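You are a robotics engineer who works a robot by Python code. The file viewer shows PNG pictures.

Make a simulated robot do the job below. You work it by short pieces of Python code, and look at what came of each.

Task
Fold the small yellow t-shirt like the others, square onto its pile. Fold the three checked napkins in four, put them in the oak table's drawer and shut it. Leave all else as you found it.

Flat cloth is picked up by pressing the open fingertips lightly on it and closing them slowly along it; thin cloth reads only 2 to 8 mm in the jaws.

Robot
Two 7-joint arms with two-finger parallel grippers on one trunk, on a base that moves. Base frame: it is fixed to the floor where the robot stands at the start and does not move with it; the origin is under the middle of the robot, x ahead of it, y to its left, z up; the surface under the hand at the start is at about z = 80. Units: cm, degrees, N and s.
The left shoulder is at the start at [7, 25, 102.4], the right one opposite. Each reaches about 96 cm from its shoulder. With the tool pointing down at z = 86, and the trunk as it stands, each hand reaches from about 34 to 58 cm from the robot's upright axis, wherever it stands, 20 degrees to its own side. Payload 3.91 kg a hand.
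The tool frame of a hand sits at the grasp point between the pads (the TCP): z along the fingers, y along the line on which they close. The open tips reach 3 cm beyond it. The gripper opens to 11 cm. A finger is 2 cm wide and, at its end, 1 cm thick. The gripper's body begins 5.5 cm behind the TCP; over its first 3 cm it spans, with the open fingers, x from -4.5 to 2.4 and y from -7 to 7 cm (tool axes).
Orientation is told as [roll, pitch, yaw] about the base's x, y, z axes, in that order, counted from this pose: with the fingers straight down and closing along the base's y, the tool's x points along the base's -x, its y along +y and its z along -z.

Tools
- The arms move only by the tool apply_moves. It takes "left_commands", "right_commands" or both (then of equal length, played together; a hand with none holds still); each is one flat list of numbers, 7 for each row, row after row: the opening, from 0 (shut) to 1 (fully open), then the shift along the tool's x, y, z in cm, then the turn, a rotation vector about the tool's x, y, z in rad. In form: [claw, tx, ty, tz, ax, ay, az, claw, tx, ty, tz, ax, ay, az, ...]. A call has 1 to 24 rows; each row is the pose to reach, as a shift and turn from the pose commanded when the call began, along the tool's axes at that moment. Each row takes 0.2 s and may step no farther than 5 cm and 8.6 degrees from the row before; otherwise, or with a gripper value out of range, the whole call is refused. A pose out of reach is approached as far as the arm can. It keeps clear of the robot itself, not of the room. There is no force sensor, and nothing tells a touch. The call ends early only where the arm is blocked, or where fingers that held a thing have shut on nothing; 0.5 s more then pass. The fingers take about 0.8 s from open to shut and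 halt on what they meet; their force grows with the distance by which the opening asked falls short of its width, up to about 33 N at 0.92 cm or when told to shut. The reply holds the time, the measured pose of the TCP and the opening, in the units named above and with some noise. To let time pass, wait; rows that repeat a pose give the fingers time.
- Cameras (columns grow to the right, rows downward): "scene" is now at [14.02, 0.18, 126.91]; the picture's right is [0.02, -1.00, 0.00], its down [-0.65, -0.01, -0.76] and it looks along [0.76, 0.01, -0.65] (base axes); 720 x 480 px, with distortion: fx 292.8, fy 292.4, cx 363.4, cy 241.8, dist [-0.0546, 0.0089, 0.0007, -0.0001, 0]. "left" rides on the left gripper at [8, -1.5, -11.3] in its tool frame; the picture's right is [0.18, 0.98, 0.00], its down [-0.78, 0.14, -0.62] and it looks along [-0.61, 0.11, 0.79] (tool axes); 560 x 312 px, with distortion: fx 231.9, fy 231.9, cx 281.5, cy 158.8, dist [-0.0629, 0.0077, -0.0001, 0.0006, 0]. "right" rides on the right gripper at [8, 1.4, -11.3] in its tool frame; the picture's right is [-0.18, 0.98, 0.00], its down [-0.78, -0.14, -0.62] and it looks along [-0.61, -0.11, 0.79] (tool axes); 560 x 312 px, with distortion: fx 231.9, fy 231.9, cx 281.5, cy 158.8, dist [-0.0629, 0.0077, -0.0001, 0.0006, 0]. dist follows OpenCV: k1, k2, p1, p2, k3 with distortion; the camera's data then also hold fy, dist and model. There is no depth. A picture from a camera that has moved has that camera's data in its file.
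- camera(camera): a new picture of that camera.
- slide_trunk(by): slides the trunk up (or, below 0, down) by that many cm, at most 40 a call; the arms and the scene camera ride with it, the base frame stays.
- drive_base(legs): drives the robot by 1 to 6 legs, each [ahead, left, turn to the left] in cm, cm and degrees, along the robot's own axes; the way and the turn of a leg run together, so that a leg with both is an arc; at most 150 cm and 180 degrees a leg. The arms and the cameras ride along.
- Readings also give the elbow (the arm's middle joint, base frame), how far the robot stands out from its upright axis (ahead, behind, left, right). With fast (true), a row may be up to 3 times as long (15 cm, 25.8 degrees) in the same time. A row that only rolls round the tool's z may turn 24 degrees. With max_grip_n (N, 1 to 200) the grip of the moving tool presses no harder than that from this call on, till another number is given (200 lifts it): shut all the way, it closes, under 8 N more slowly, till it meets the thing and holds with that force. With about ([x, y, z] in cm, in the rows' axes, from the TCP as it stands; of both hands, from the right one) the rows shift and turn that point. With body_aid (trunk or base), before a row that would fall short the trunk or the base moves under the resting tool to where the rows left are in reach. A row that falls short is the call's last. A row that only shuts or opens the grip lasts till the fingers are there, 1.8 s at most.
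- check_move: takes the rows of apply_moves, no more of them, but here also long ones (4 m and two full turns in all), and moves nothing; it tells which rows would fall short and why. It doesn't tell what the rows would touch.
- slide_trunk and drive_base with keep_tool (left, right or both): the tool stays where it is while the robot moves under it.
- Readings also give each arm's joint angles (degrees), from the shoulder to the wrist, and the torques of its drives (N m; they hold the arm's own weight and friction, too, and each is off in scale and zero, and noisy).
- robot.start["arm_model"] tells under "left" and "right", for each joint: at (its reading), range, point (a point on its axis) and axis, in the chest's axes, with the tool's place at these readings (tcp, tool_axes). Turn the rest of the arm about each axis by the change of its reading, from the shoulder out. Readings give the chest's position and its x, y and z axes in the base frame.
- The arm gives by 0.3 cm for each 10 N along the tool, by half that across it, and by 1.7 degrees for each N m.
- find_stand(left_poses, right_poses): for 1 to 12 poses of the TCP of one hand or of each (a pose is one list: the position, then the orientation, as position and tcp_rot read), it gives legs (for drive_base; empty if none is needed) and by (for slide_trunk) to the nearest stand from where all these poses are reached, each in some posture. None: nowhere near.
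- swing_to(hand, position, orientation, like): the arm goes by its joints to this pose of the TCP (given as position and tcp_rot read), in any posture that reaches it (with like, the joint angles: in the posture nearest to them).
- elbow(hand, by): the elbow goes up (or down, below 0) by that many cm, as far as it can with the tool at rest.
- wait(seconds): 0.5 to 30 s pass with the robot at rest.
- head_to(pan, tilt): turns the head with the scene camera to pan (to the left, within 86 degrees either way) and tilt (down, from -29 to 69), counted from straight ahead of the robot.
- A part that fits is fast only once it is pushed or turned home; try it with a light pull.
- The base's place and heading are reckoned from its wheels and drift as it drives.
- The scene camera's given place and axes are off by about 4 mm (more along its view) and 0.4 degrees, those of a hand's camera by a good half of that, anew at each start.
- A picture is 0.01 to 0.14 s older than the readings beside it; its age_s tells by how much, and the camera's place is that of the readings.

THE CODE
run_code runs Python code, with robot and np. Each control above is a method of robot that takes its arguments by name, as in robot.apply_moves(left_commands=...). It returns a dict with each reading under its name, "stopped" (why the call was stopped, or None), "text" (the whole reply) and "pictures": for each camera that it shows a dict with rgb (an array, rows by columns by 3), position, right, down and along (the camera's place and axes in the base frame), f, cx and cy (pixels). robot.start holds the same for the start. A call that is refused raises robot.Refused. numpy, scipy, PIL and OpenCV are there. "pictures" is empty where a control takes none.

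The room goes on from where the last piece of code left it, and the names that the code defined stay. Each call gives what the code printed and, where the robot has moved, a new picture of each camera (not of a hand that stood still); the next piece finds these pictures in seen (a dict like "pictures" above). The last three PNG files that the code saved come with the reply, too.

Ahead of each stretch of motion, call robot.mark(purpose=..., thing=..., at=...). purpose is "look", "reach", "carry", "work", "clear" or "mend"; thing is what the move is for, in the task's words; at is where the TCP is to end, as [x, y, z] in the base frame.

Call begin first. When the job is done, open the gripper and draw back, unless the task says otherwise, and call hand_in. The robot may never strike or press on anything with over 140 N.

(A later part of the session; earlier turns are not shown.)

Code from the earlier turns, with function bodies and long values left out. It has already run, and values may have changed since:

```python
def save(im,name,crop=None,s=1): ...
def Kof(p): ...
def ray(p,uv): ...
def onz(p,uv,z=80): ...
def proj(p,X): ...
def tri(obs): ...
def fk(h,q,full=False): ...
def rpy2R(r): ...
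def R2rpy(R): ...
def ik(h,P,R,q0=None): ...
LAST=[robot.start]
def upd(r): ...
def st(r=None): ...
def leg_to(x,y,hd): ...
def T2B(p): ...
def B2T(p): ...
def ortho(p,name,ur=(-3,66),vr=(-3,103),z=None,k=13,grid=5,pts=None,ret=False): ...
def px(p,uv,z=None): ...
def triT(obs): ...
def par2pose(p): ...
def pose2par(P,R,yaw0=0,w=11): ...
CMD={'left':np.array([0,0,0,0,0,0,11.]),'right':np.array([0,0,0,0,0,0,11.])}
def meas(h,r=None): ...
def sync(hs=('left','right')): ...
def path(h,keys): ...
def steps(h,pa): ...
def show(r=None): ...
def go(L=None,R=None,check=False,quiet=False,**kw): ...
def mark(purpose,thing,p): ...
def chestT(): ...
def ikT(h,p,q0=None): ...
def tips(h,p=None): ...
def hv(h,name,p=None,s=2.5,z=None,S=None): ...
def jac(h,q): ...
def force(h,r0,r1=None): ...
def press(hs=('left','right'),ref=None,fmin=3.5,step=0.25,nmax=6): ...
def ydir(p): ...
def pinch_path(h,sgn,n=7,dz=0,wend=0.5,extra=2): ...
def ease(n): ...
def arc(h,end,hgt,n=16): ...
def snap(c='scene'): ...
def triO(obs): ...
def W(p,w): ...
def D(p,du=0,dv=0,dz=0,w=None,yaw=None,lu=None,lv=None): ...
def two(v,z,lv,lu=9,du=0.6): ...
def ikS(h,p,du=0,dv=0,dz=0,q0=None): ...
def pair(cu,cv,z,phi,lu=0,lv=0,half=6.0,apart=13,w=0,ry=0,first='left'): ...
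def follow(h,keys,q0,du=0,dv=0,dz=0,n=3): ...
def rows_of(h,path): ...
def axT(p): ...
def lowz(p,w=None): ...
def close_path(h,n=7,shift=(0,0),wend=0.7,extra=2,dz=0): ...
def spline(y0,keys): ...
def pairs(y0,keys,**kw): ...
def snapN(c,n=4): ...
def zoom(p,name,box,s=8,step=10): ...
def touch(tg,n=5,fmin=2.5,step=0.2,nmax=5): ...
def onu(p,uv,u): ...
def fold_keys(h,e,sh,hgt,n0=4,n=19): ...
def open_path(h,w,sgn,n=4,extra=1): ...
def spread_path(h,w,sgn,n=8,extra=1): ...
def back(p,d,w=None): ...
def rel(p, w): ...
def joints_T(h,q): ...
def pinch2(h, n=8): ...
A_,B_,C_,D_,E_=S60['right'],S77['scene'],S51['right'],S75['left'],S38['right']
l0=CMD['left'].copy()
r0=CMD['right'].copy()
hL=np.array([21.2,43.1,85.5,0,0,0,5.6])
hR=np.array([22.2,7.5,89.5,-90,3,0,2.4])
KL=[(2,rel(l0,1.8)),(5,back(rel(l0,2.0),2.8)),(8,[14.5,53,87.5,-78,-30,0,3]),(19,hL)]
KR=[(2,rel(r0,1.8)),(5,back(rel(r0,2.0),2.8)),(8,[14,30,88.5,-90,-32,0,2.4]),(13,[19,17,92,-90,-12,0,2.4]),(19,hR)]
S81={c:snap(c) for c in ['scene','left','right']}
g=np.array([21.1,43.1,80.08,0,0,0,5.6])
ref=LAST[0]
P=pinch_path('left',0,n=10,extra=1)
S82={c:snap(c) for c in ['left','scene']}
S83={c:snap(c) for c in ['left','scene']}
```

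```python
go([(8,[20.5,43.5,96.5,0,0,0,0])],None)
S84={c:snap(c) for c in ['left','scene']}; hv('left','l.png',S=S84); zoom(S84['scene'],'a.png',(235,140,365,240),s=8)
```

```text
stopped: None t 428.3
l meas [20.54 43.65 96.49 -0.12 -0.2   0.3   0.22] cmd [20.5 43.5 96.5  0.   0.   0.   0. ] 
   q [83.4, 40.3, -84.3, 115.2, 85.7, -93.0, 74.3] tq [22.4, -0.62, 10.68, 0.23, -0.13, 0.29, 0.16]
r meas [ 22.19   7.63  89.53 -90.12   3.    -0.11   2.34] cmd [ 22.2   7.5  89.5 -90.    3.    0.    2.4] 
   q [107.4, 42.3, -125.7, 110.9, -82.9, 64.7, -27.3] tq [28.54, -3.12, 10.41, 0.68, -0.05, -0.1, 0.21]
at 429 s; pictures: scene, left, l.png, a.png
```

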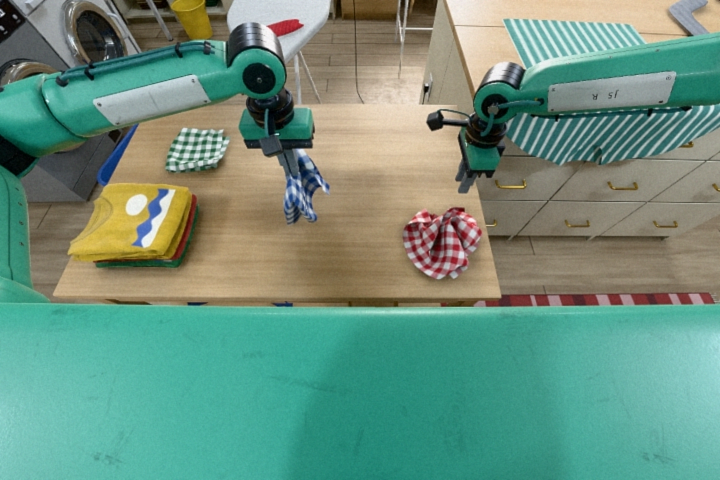

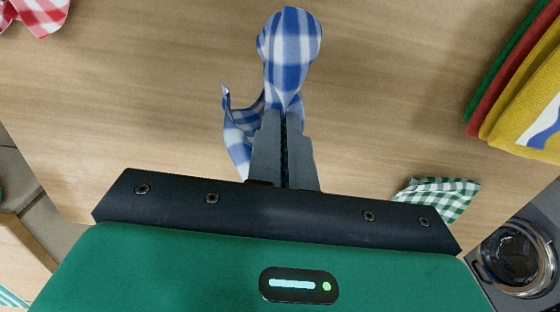

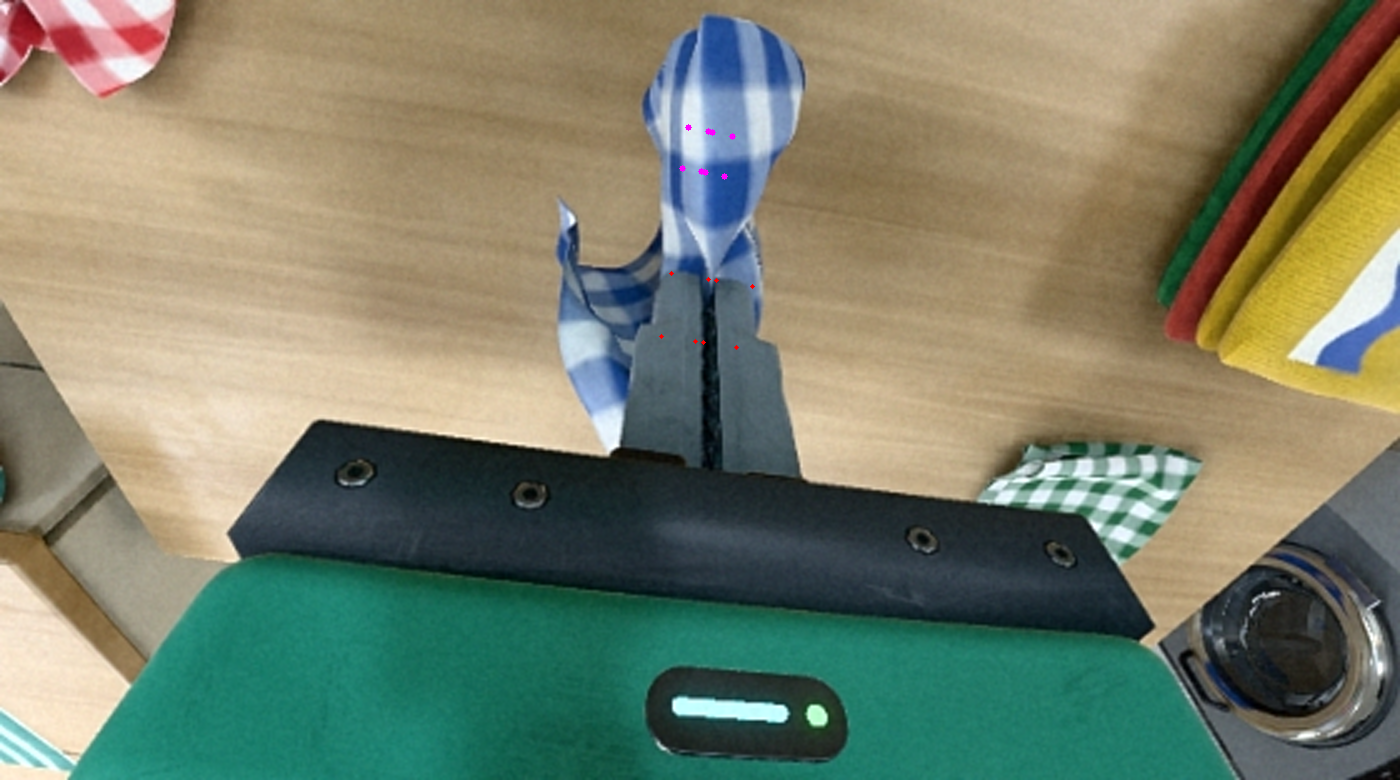

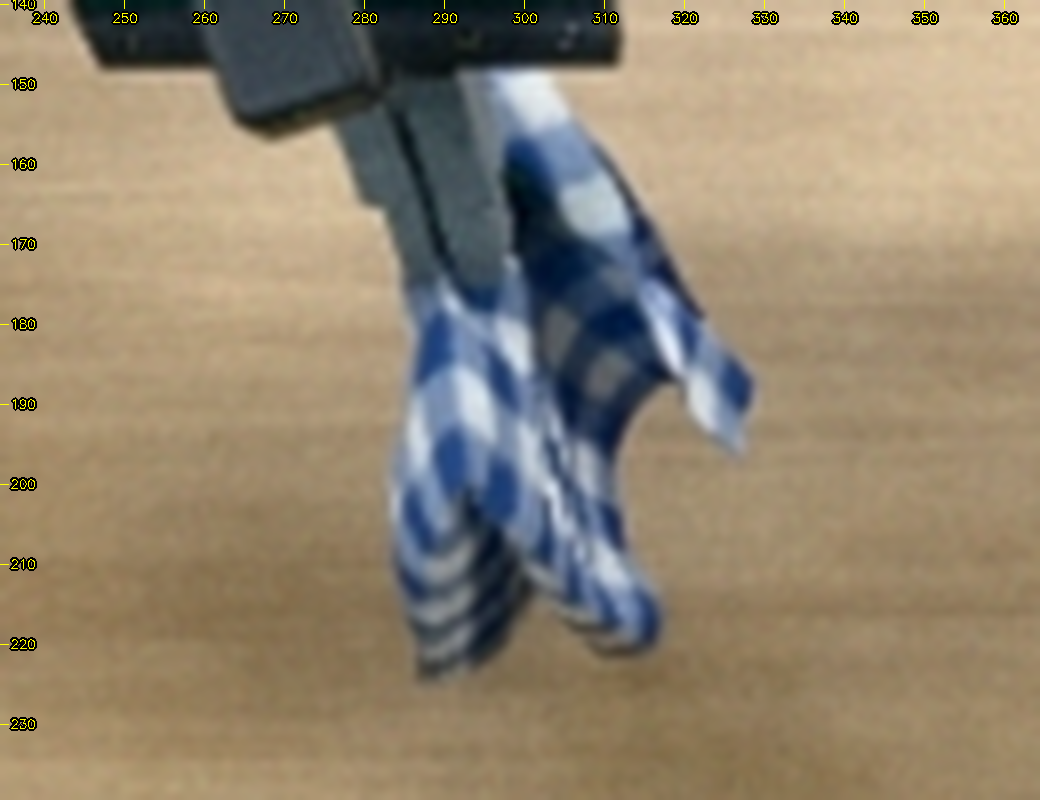

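```python
KL=[(5,[15.5,38.5,95.5,0,0,8,0]),(9,[13.7,41.5,92,0,0,18,0]),(15,[13.5,49.5,86,0,0,28,0]),(21,[13.5,56.5,81.7,0,0,34,0])]
go(KL,None,check=True); print(joints_T('left',ikT('left',KL[-1][1])[0])[3:6])
```

```text
{'left': array([1.9, 2.7])} every row is in reach
[[-12.1  92.3 113.1]
 [ -3.   85.9 108.6]
 [ 13.8  69.1 100.3]]
at 430 s; pictures: scene
```

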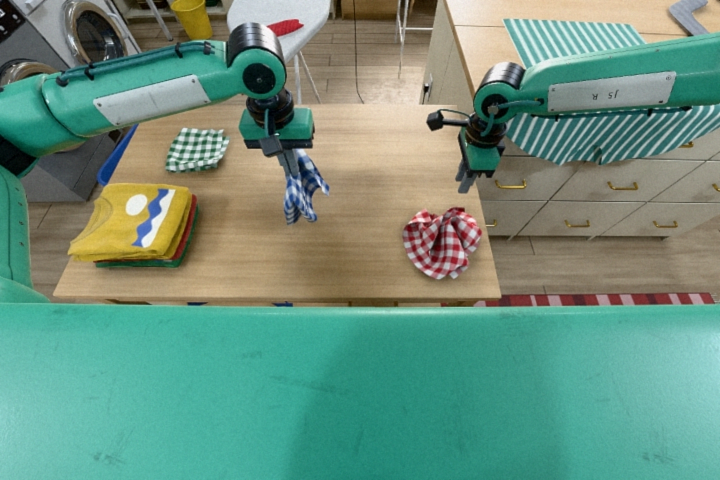

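```python
KL=[(5,[15.5,36.5,95.5,0,0,8,0]),(9,[13.7,39,92,0,0,18,0]),(15,[13.5,47,86,0,0,27,0]),(21,[13.5,54,81.7,0,0,33,0])]
mark('work','blue checked napkin',KL[-1][1])
go(KL,None)
S85={c:snap(c) for c in ['left','scene']}; hv('left','l.png',S=S85); ortho(S85['scene'],'o.png',(-2,32),(28,72),81,24,5)
```

```text
stopped: None t 434.8
l meas [13.47 54.2  81.59 -0.18 -0.11 32.9   0.22] cmd [13.5 54.  81.7  0.   0.  33.   0. ] 
   q [55.2, 71.0, -82.7, 118.0, 94.6, -50.0, 35.9] tq [13.13, 5.05, 8.61, 3.14, 0.19, 0.64, 0.0]
r meas [ 22.19   7.74  89.55 -90.12   3.    -0.11   2.34] cmd [ 22.2   7.5  89.5 -90.    3.    0.    2.4] 
   q [107.3, 42.2, -125.7, 110.8, -82.9, 64.6, -27.4] tq [28.77, -3.28, 10.21, 0.16, -0.03, -0.01, 0.17]
at 435 s; pictures: scene, left, l.png, o.png
```

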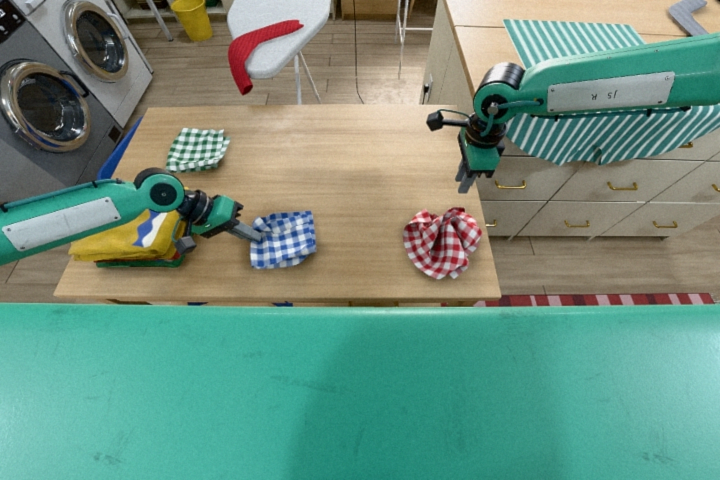

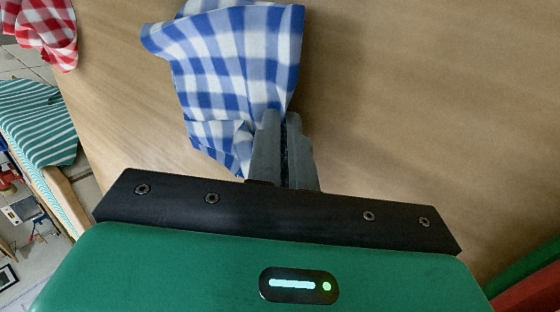

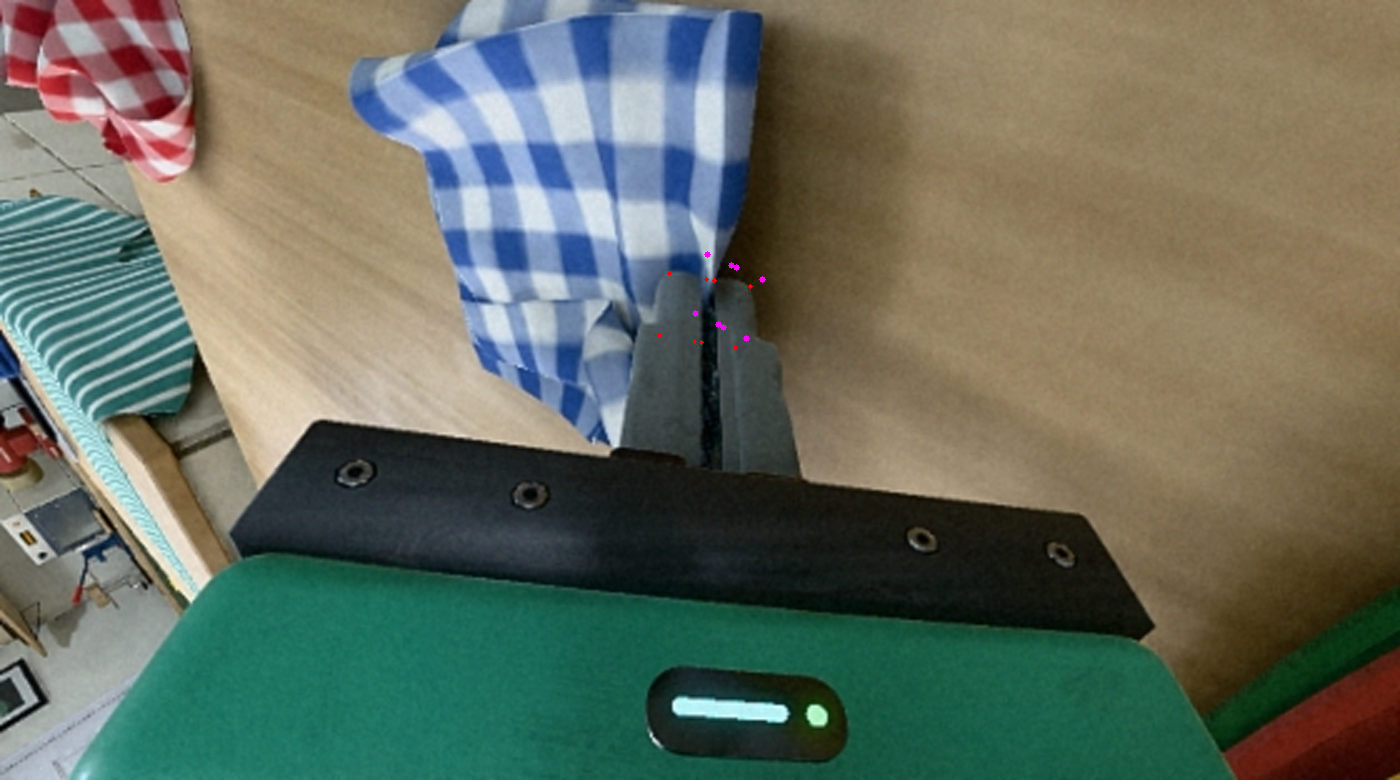

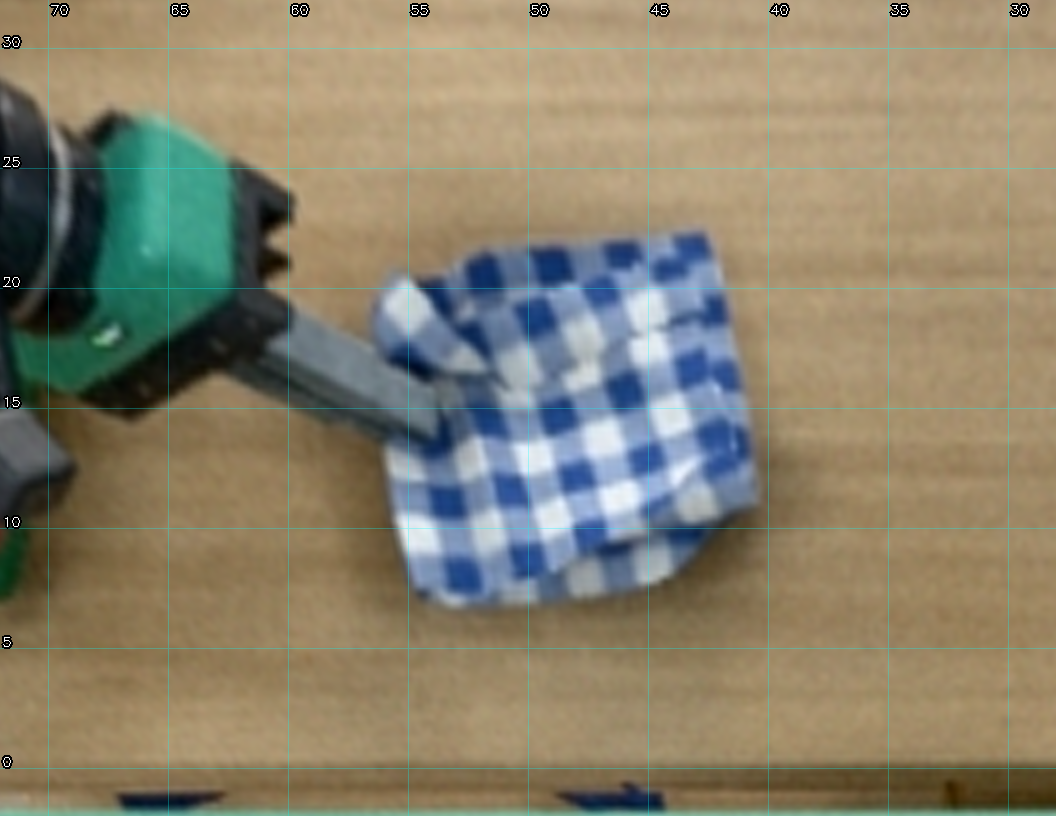

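```python
zoom(S85['left'],'c.png',(130,0,320,190),s=5)
hR=np.array([14.5,43,88,-90,0,-12,0])
KR=[(6,[20,18,94,-90,2,-5,1]),(16,hR)]
go(None,KR,check=True)
mark('mend','blue checked napkin',hR)
go(None,KR)
S86={c:snap(c) for c in ['right','scene']}; hv('right','r.png',S=S86,z=81); zoom(S86['right'],'a.png',(160,0,390,150),s=5)
```

```text
{'right': array([3.5, 1.1])} every row is in reach
stopped: None t 439.0
l meas [13.46 54.23 81.59 -0.15 -0.02 32.8   0.22] cmd [13.5 54.  81.7  0.   0.  33.   0. ] 
   q [55.4, 71.0, -82.6, 118.2, 94.4, -50.2, 36.3] tq [13.12, 5.3, 9.03, 2.77, 0.36, 0.73, 0.08]
r meas [ 14.46  43.17  88.04 -90.04  -0.21 -11.8    0.  ] cmd [ 14.5  43.   88.  -90.    0.  -12.    0. ] 
   q [99.6, 1.7, -114.9, 102.2, -87.6, 52.3, 8.7] tq [30.9, 2.12, 11.04, 0.02, -0.18, -0.48, 0.23]
at 439 s; pictures: scene, right, c.png, r.png, a.png
```

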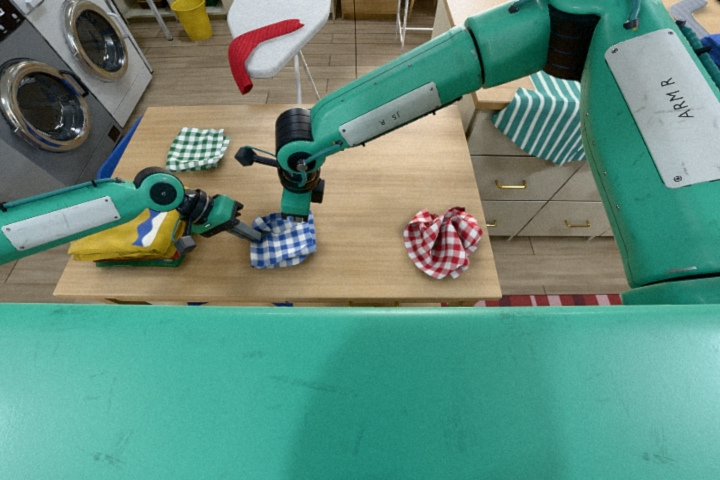

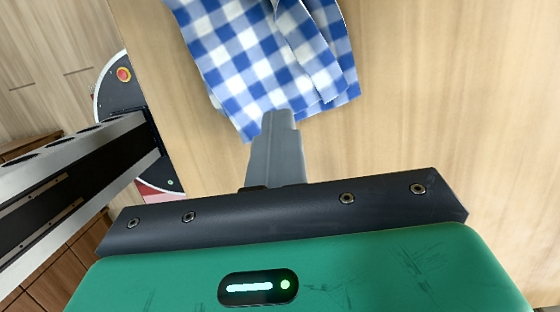

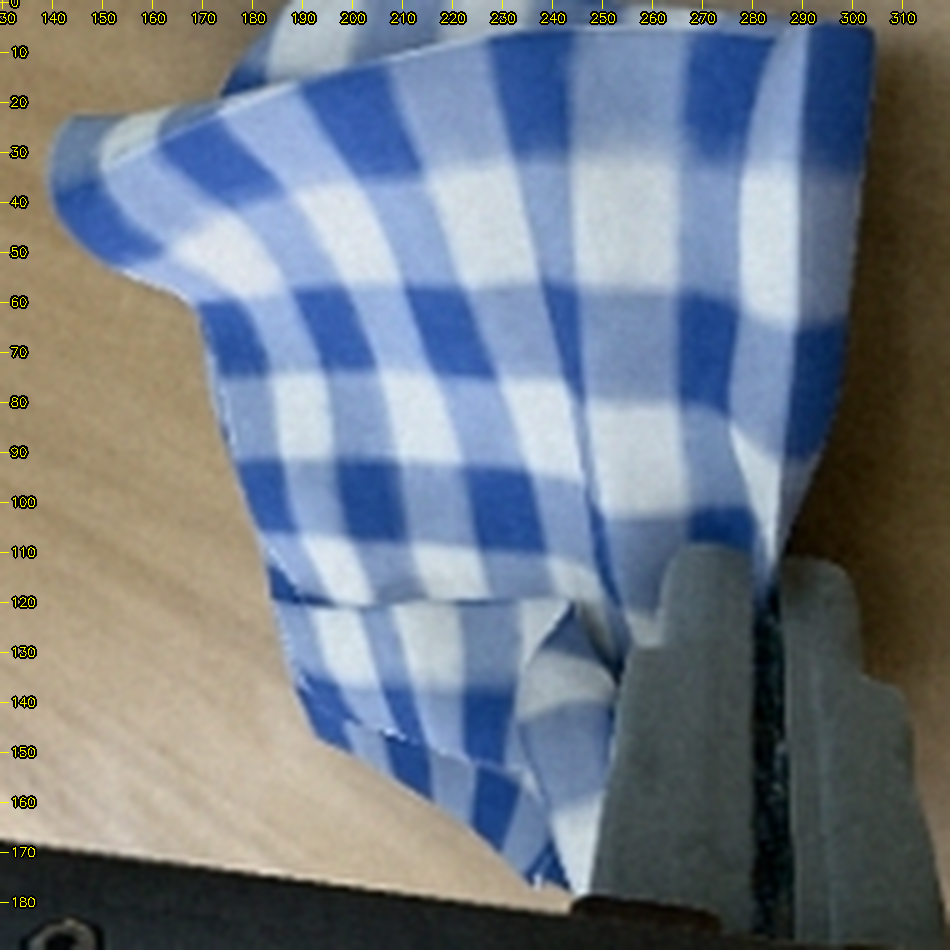

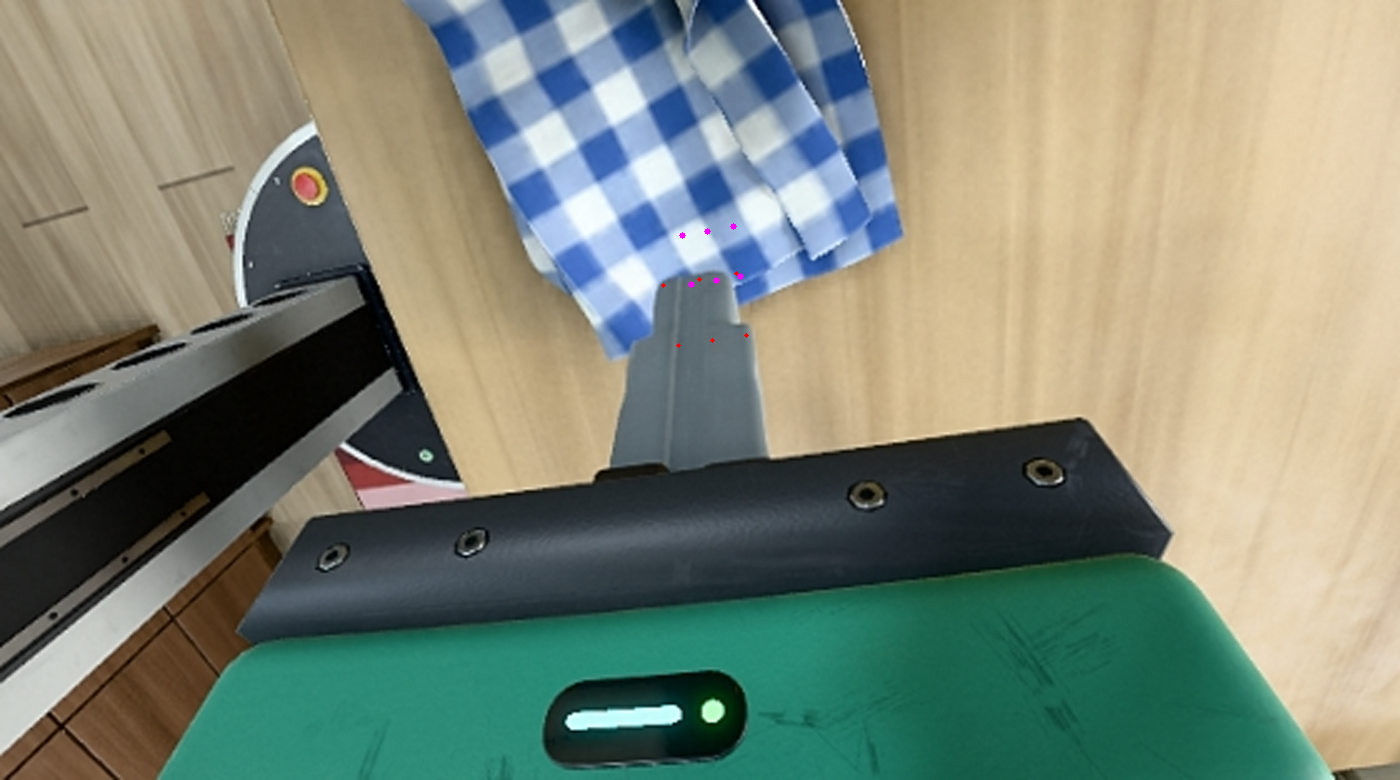

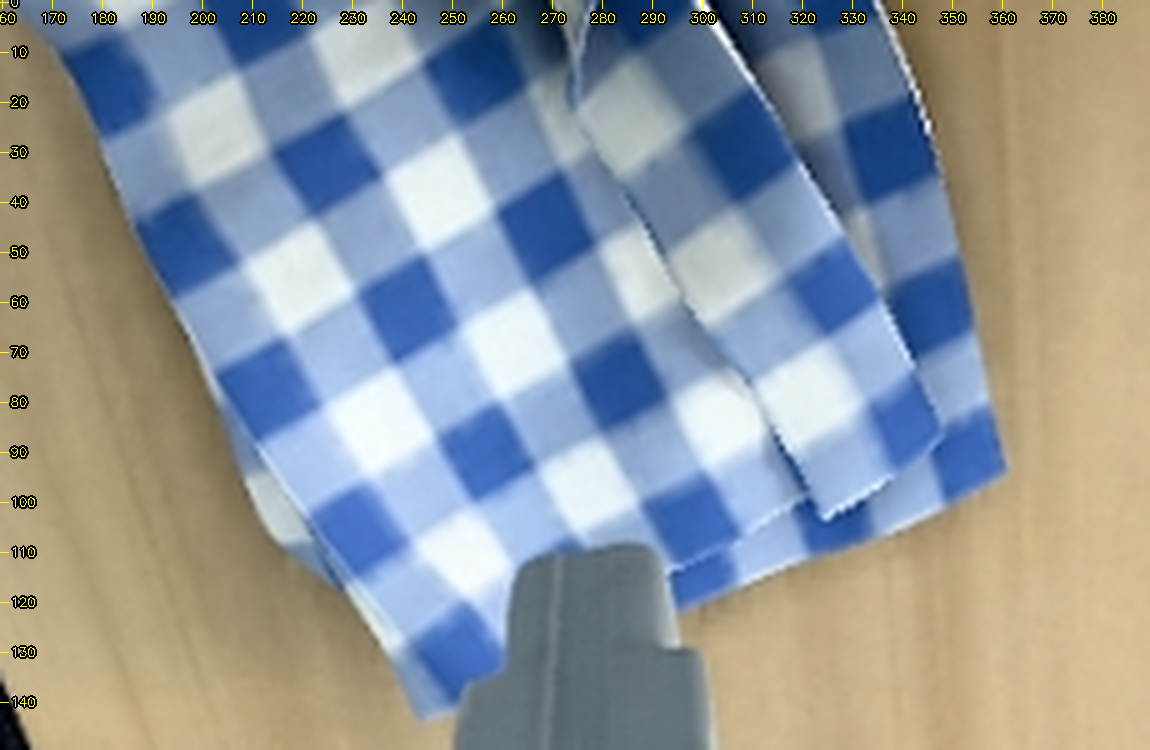

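```python
E=[px(S86['right'],q,81.1) for q in [(324,103),(310,77),(297,60),(275,20),(348,86),(318,28),(360,93)]]; print(np.array(E))
c=E[2]; g=np.array([c[0]-1.15,c[1]-0.3,80.1,-80,-1,0,0])
mark('mend','blue checked napkin',g)
go(None,[(6,D(g,dz=1.6))],quiet=True); ref=LAST[0]
go(None,[(3,g)],quiet=True); print(meas('right'),force('right',ref))
if force('right',ref)[2]<2: press(['right'],ref=ref,fmin=2,step=0.13,nmax=3)
S87={c:snap(c) for c in ['right']}; zoom(S87['right'],'a.png',(180,30,410,190),s=4)
go(None,spread_path('right',7.2,-1,n=9))
S88={c:snap(c) for c in ['right','scene','left']}; hv('right','r.png',S=S88,z=81); hv('left','l.png',S=S88)
```

```text
[[18.26 42.45 81.1 ]
 [17.23 45.09 81.1 ]
 [16.26 46.77 81.1 ]
 [14.89 50.3  81.1 ]
 [20.66 43.7  81.1 ]
 [18.43 49.04 81.1 ]
 [21.75 42.86 81.1 ]]
[ 15.09  46.64  80.39 -80.13  -1.09  -1.31   0.  ] [ 0.82 -0.1   6.64]
stopped: None t 443.8
l meas [13.5  54.25 81.57 -0.15 -0.02 33.    0.22] cmd [13.5 54.  81.7  0.   0.  33.   0. ] 
   q [55.4, 71.0, -82.6, 118.1, 94.7, -50.2, 36.1] tq [12.74, 5.58, 9.09, 2.08, 0.56, 0.72, 0.07]
r meas [ 18.65  47.26  80.24 -80.22  -1.04   0.13   7.2 ] cmd [ 18.65  47.09  80.16 -80.    -1.     0.     7.2 ] 
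   q [91.4, -11.9, -119.1, 79.4, -84.0, 61.5, -9.8] tq [31.19, 0.39, 10.33, 0.0, -0.04, -0.03, 0.21]
at 444 s; pictures: scene, right, a.png, r.png, l.png
```

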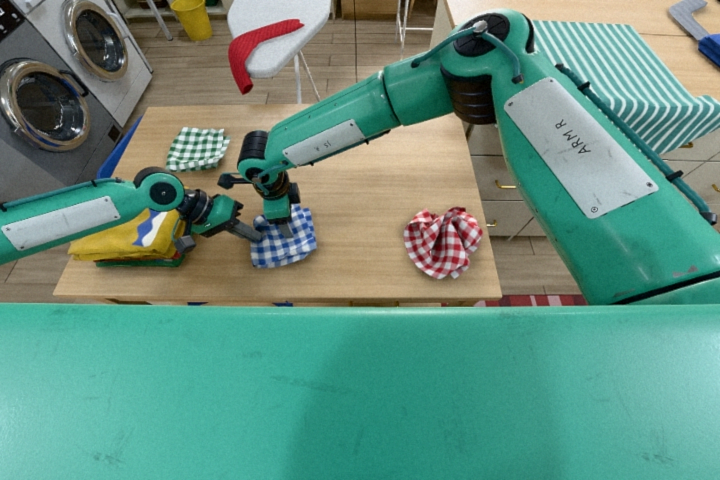

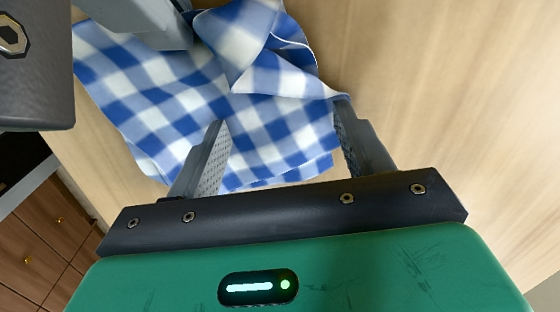

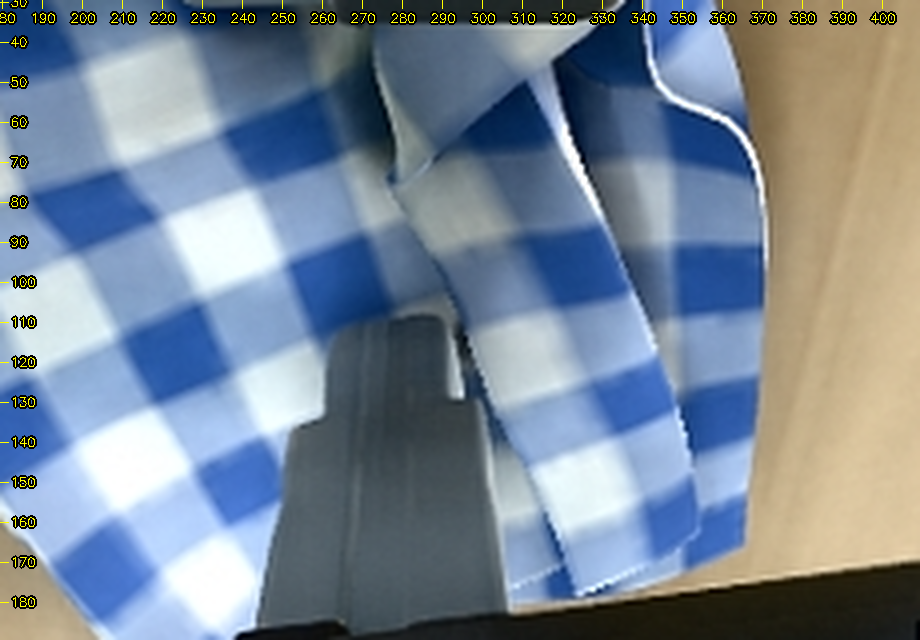

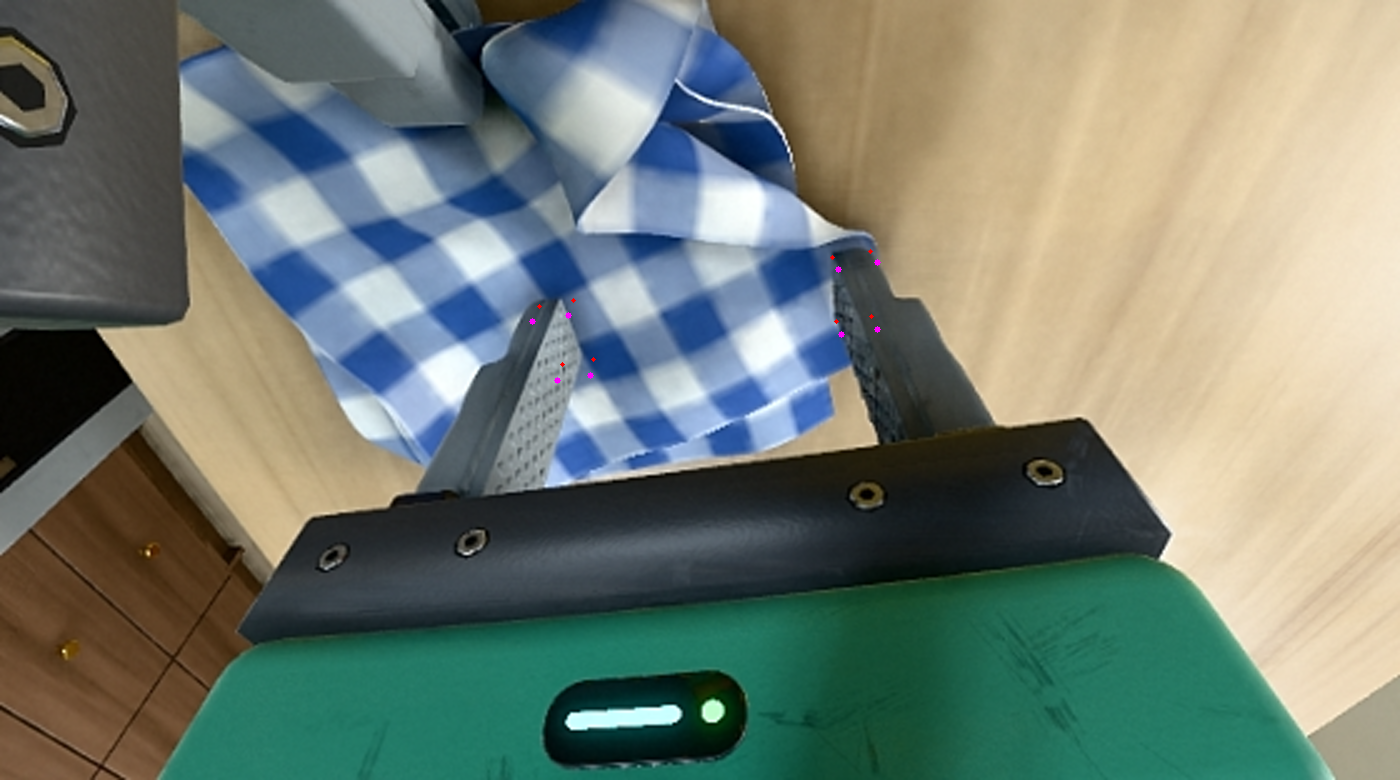

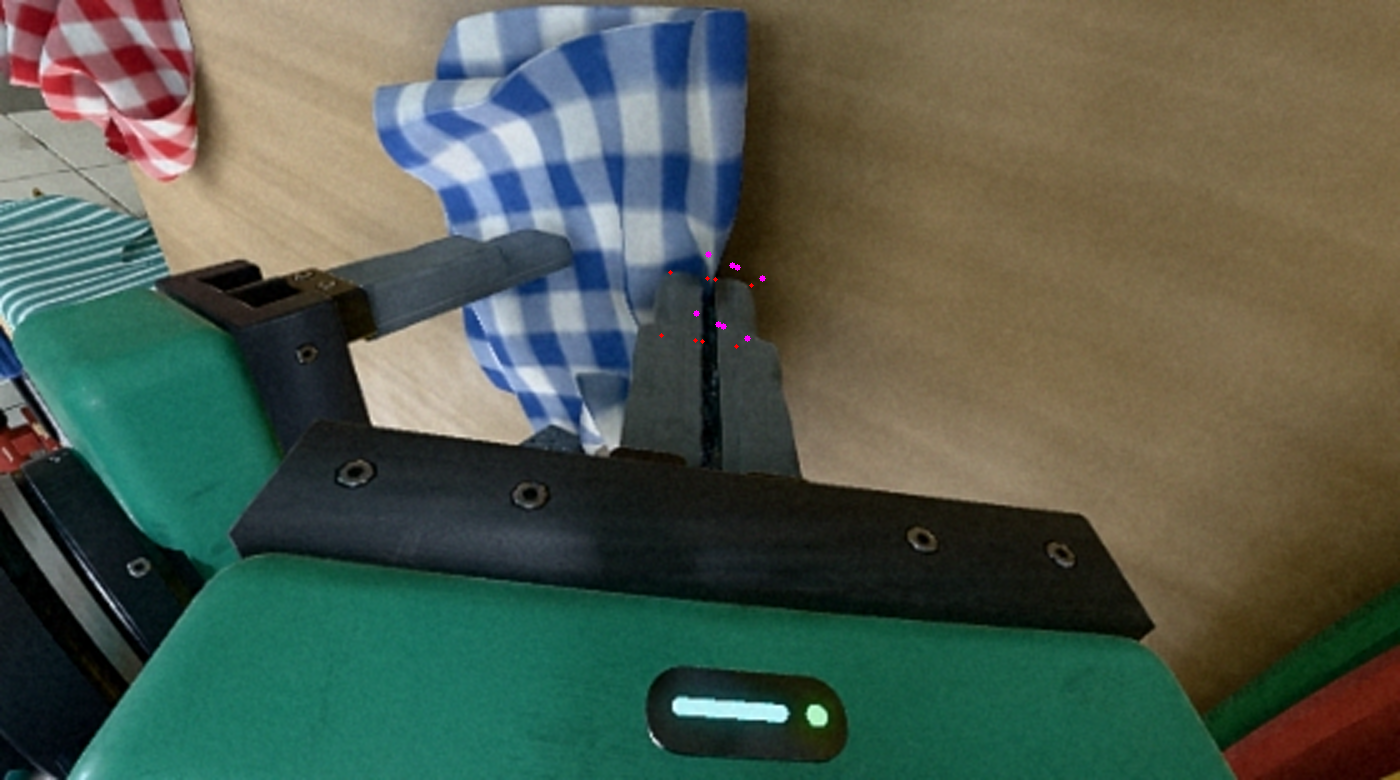

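```python
tipP=px(S88['right'],(578/2.5,232/2.5),81.3); print(tipP, px(S88['right'],(690/2.5,80/2.5),82),px(S88['right'],(485/2.5,55/2.5),83))
l0=CMD['left'].copy(); r0=CMD['right'].copy()
def relm(p,w):  # the -y finger opens, the +y one stays
    q=np.array(p,float); q[6]=w; q[:3]-=axT(p)[:,1]*w/2; return q
KL=[(2,relm(l0,2.2)),(6,back(relm(l0,2.4),4.5)),(10,[16,58,95,-10,0,28,3]),(17,[24,66,104,-45,-3,35,3.2])]
g=np.array([tipP[0]-1.35,tipP[1]-0.1,80.1,-68,-0.5,0,0])
KR=[(3,D(r0,dz=2.6)),(6,D(r0,dz=3.6,du=-1.5,w=4)),(12,[15,48,84,-75,-0.5,0,0.5]),(17,D(g,dz=1.9))]
go(KL,KR,check=True)
```

```text
[15.61 50.05 81.3 ] [18.36 53.41 82.  ] [14.76 54.06 83.  ]
{'left': array([2.8, 7. ]), 'right': array([1.1, 1.8])} every row is in reach
at 444 s; pictures: scene
```

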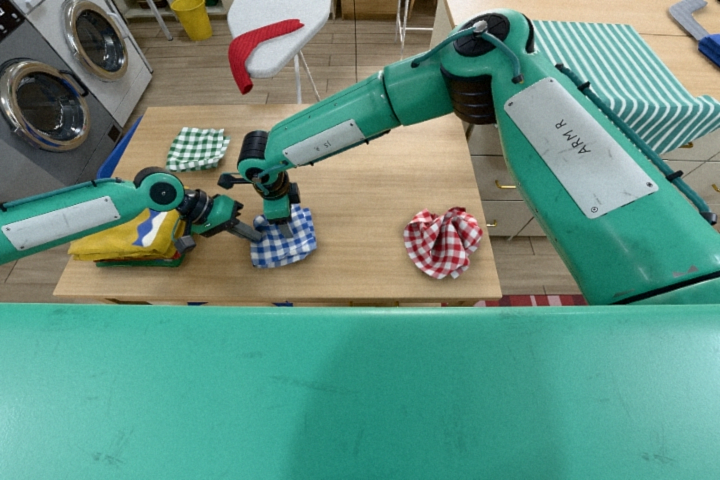

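```python
KL=[(4,l0),(6,relm(l0,2.2)),(10,back(relm(l0,2.4),4.5)),(14,[16,59,95,-10,0,28,3]),(20,[24,68,103,-45,-3,35,3.2])]
KR=[(2,D(r0,dz=1.6,lv=-5)),(5,D(r0,dz=3.5,du=-0.3,dv=-1.5,w=5,lv=-14)),(13,[16.5,45.5,84.5,-76,-0.5,-12,1.5]),(21,D(g,dz=1.9))]
go(KL,KR,check=True)
mark('mend','blue checked napkin',g)
go(KL,KR)
S89={c:snap(c) for c in ['right','scene']}; hv('right','r.png',S=S89,z=80.8); ortho(S89['scene'],'o.png',(-2,32),(28,72),81,24,5)
```

```text
{'left': array([3.2, 8.3]), 'right': array([1.1, 3.7])} every row is in reach
stopped: None t 449.1
l meas [ 24.    68.09 102.95 -44.86  -2.92  35.01   3.2 ] cmd [ 24.   68.  103.  -45.   -3.   35.    3.2] 
   q [72.0, 75.8, -66.8, 99.7, 117.7, -79.9, -23.3] tq [15.87, 3.29, 10.77, 0.24, 0.49, 0.61, 0.19]
r meas [ 14.22  50.04  82.03 -67.92  -0.26   0.11   0.  ] cmd [ 14.26  49.95  82.   -68.    -0.5    0.     0.  ] 
   q [92.9, -15.4, -117.5, 82.1, -83.2, 62.4, -16.6] tq [30.5, 1.6, 10.2, -0.08, -0.03, -0.1, 0.31]
at 449 s; pictures: scene, right, left, r.png, o.png
```

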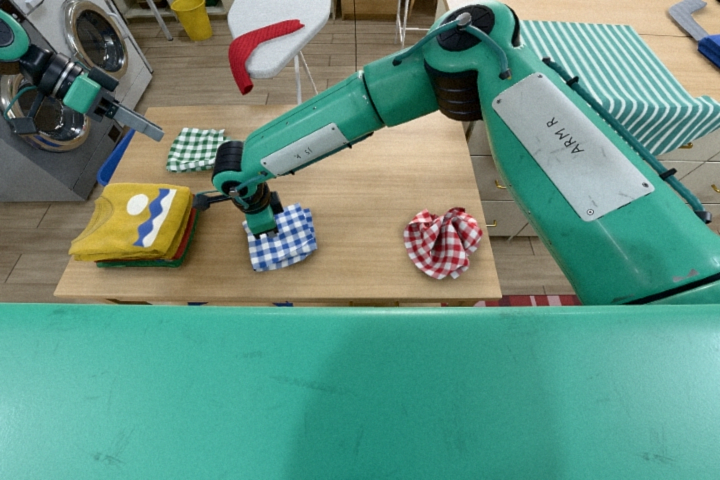

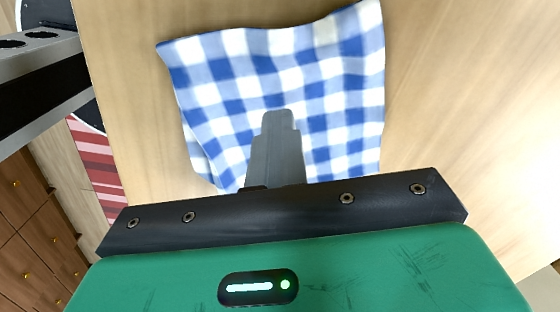

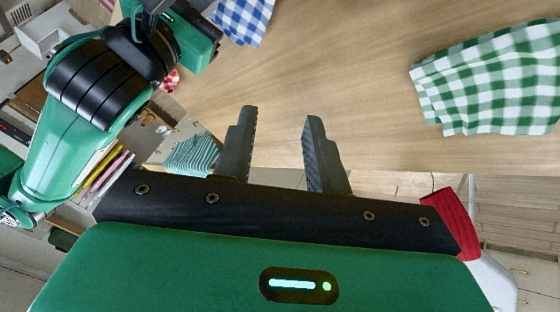

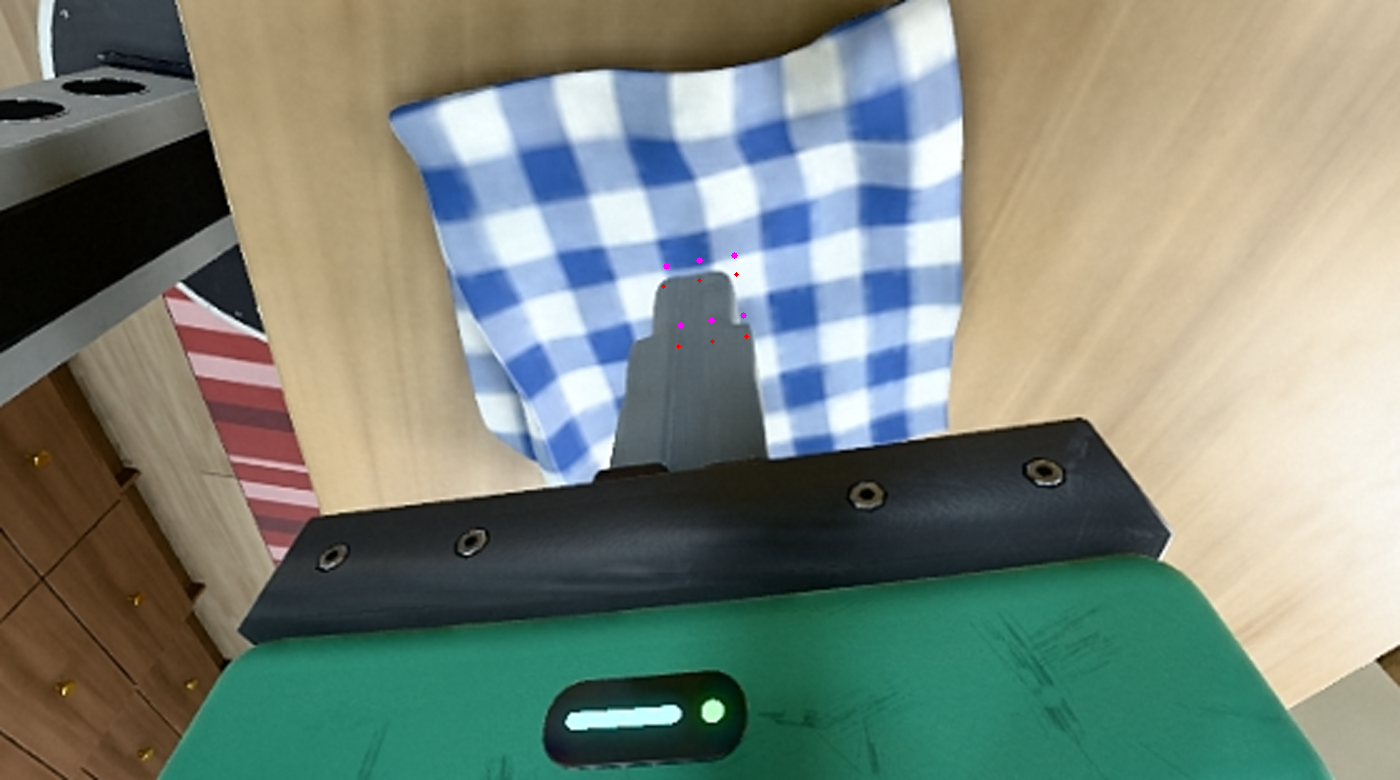

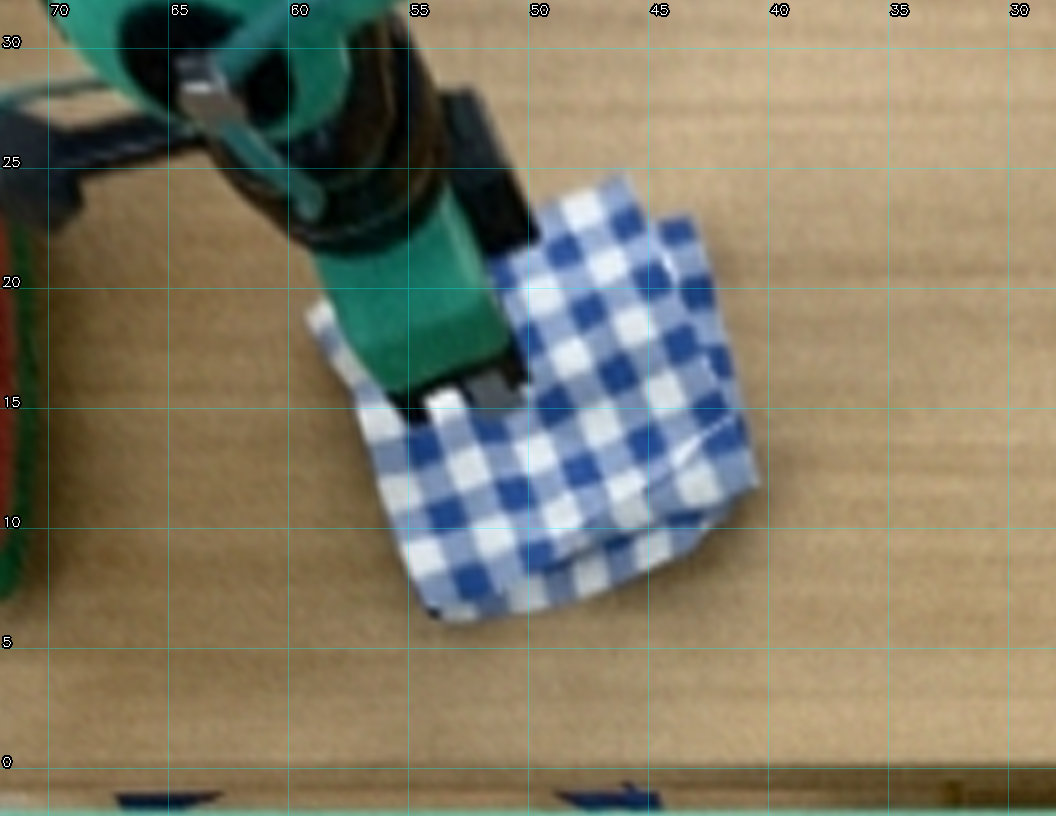

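```python
F_=S81['right']
zoom(F_,'a.png',(215,25,310,135),s=9)
print('R3',triT([(F_,(284.6,111.5)),(C_,(170.5,183)),(E_,(66,72)),(A_,(329,124))]))
print('R3 low',triT([(F_,(274.5,107.5)),(C_,(165,181)),(A_,(321,122))]))
print('rim',triT([(F_,(287,85)),(C_,(169,170)),(E_,(76,52)),(A_,(332,108))]))
print('rim2',triT([(F_,(252,52)),(C_,(150,162)),(A_,(312,85))]))
```

```text
R3 (array([21.41,  4.96, 82.22]), array([0.1 , 0.08, 0.22, 0.14]))
R3 low (array([20.36,  4.98, 80.84]), array([0.04, 0.14, 0.11]))
rim (array([22.13,  7.17, 80.89]), array([0.05, 0.21, 0.17, 0.05]))
rim2 (array([19.36, 10.57, 79.83]), array([0.25, 0.47, 0.25]))
at 449 s; pictures: a.png
```

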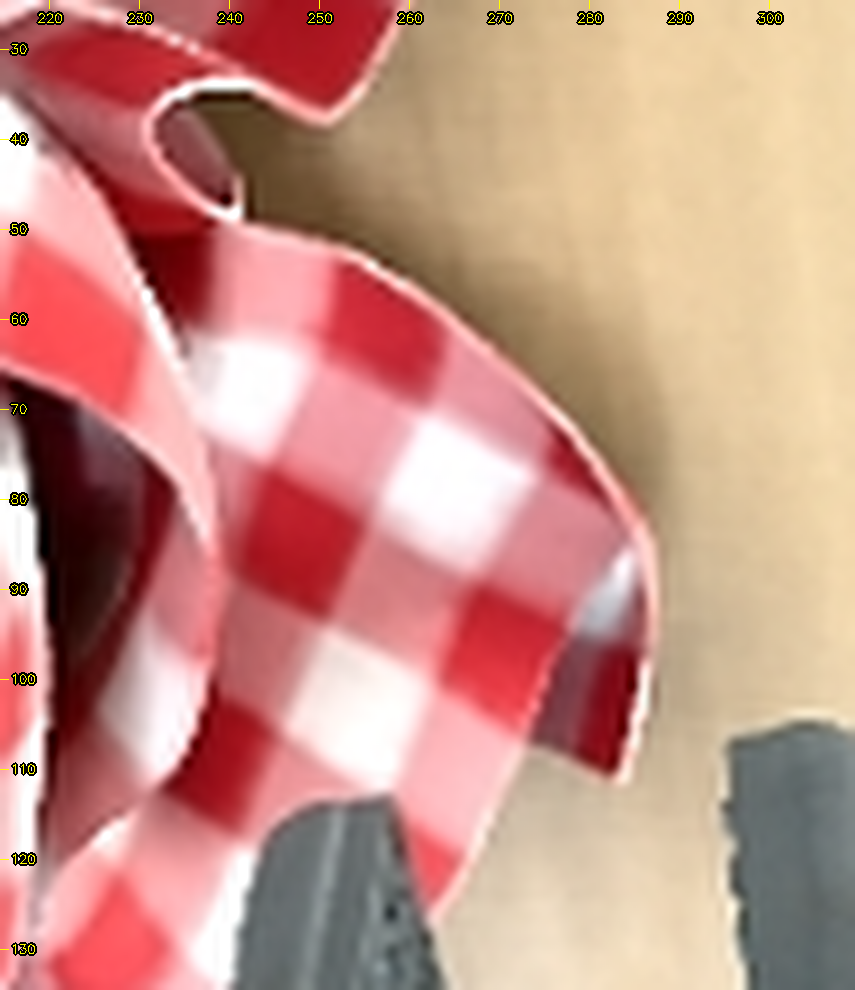

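```python
g=np.array([21.0,5.6,81.0,-128,22,-17,1.9]); pre=back(g,4.2); print(pre,ikT('right',pre),ikT('right',g))
KR=[(4,[15,48.5,88,-72,0,-2,0.5]),(14,[22,15,92,-110,14,-12,1.9]),(21,pre)]
go(None,KR,check=True)
mark('reach','red checked napkin',g)
go(None,KR)
S90={c:snap(c) for c in ['right','scene']}; zoom(S90['right'],'a.png',(215,40,335,160),s=8); ortho(S90['scene'],'o.png',(-2,32),(28,72),81,24,5)
```

```text
[  22.55    4.4    84.72 -128.     22.    -17.      1.9 ] (array([  94.,   47., -120.,   92.,  -58.,   70.,  -20.]), 0.0) (array([  91.,   46., -121.,   93.,  -60.,   65.,  -19.]), 0.0)
{'right': array([4.6, 5.1])} every row is in reach
stopped: None t 454.4
l meas [ 24.    68.06 102.97 -44.84  -2.99  34.94   3.2 ] cmd [ 24.   68.  103.  -45.   -3.   35.    3.2] 
   q [72.1, 75.9, -66.7, 99.5, 117.9, -80.1, -23.5] tq [15.88, 3.49, 10.66, 0.42, 0.53, 0.68, 0.08]
r meas [  22.47    4.54   84.76 -128.05   21.88  -16.99    1.79] cmd [  22.55    4.4    84.72 -128.     22.    -17.      1.9 ] 
   q [94.9, 47.0, -120.6, 93.0, -58.4, 69.2, -19.4] tq [29.82, -1.63, 10.17, 1.15, 0.33, 0.07, 0.21]
at 454 s; pictures: scene, right, a.png, o.png
```

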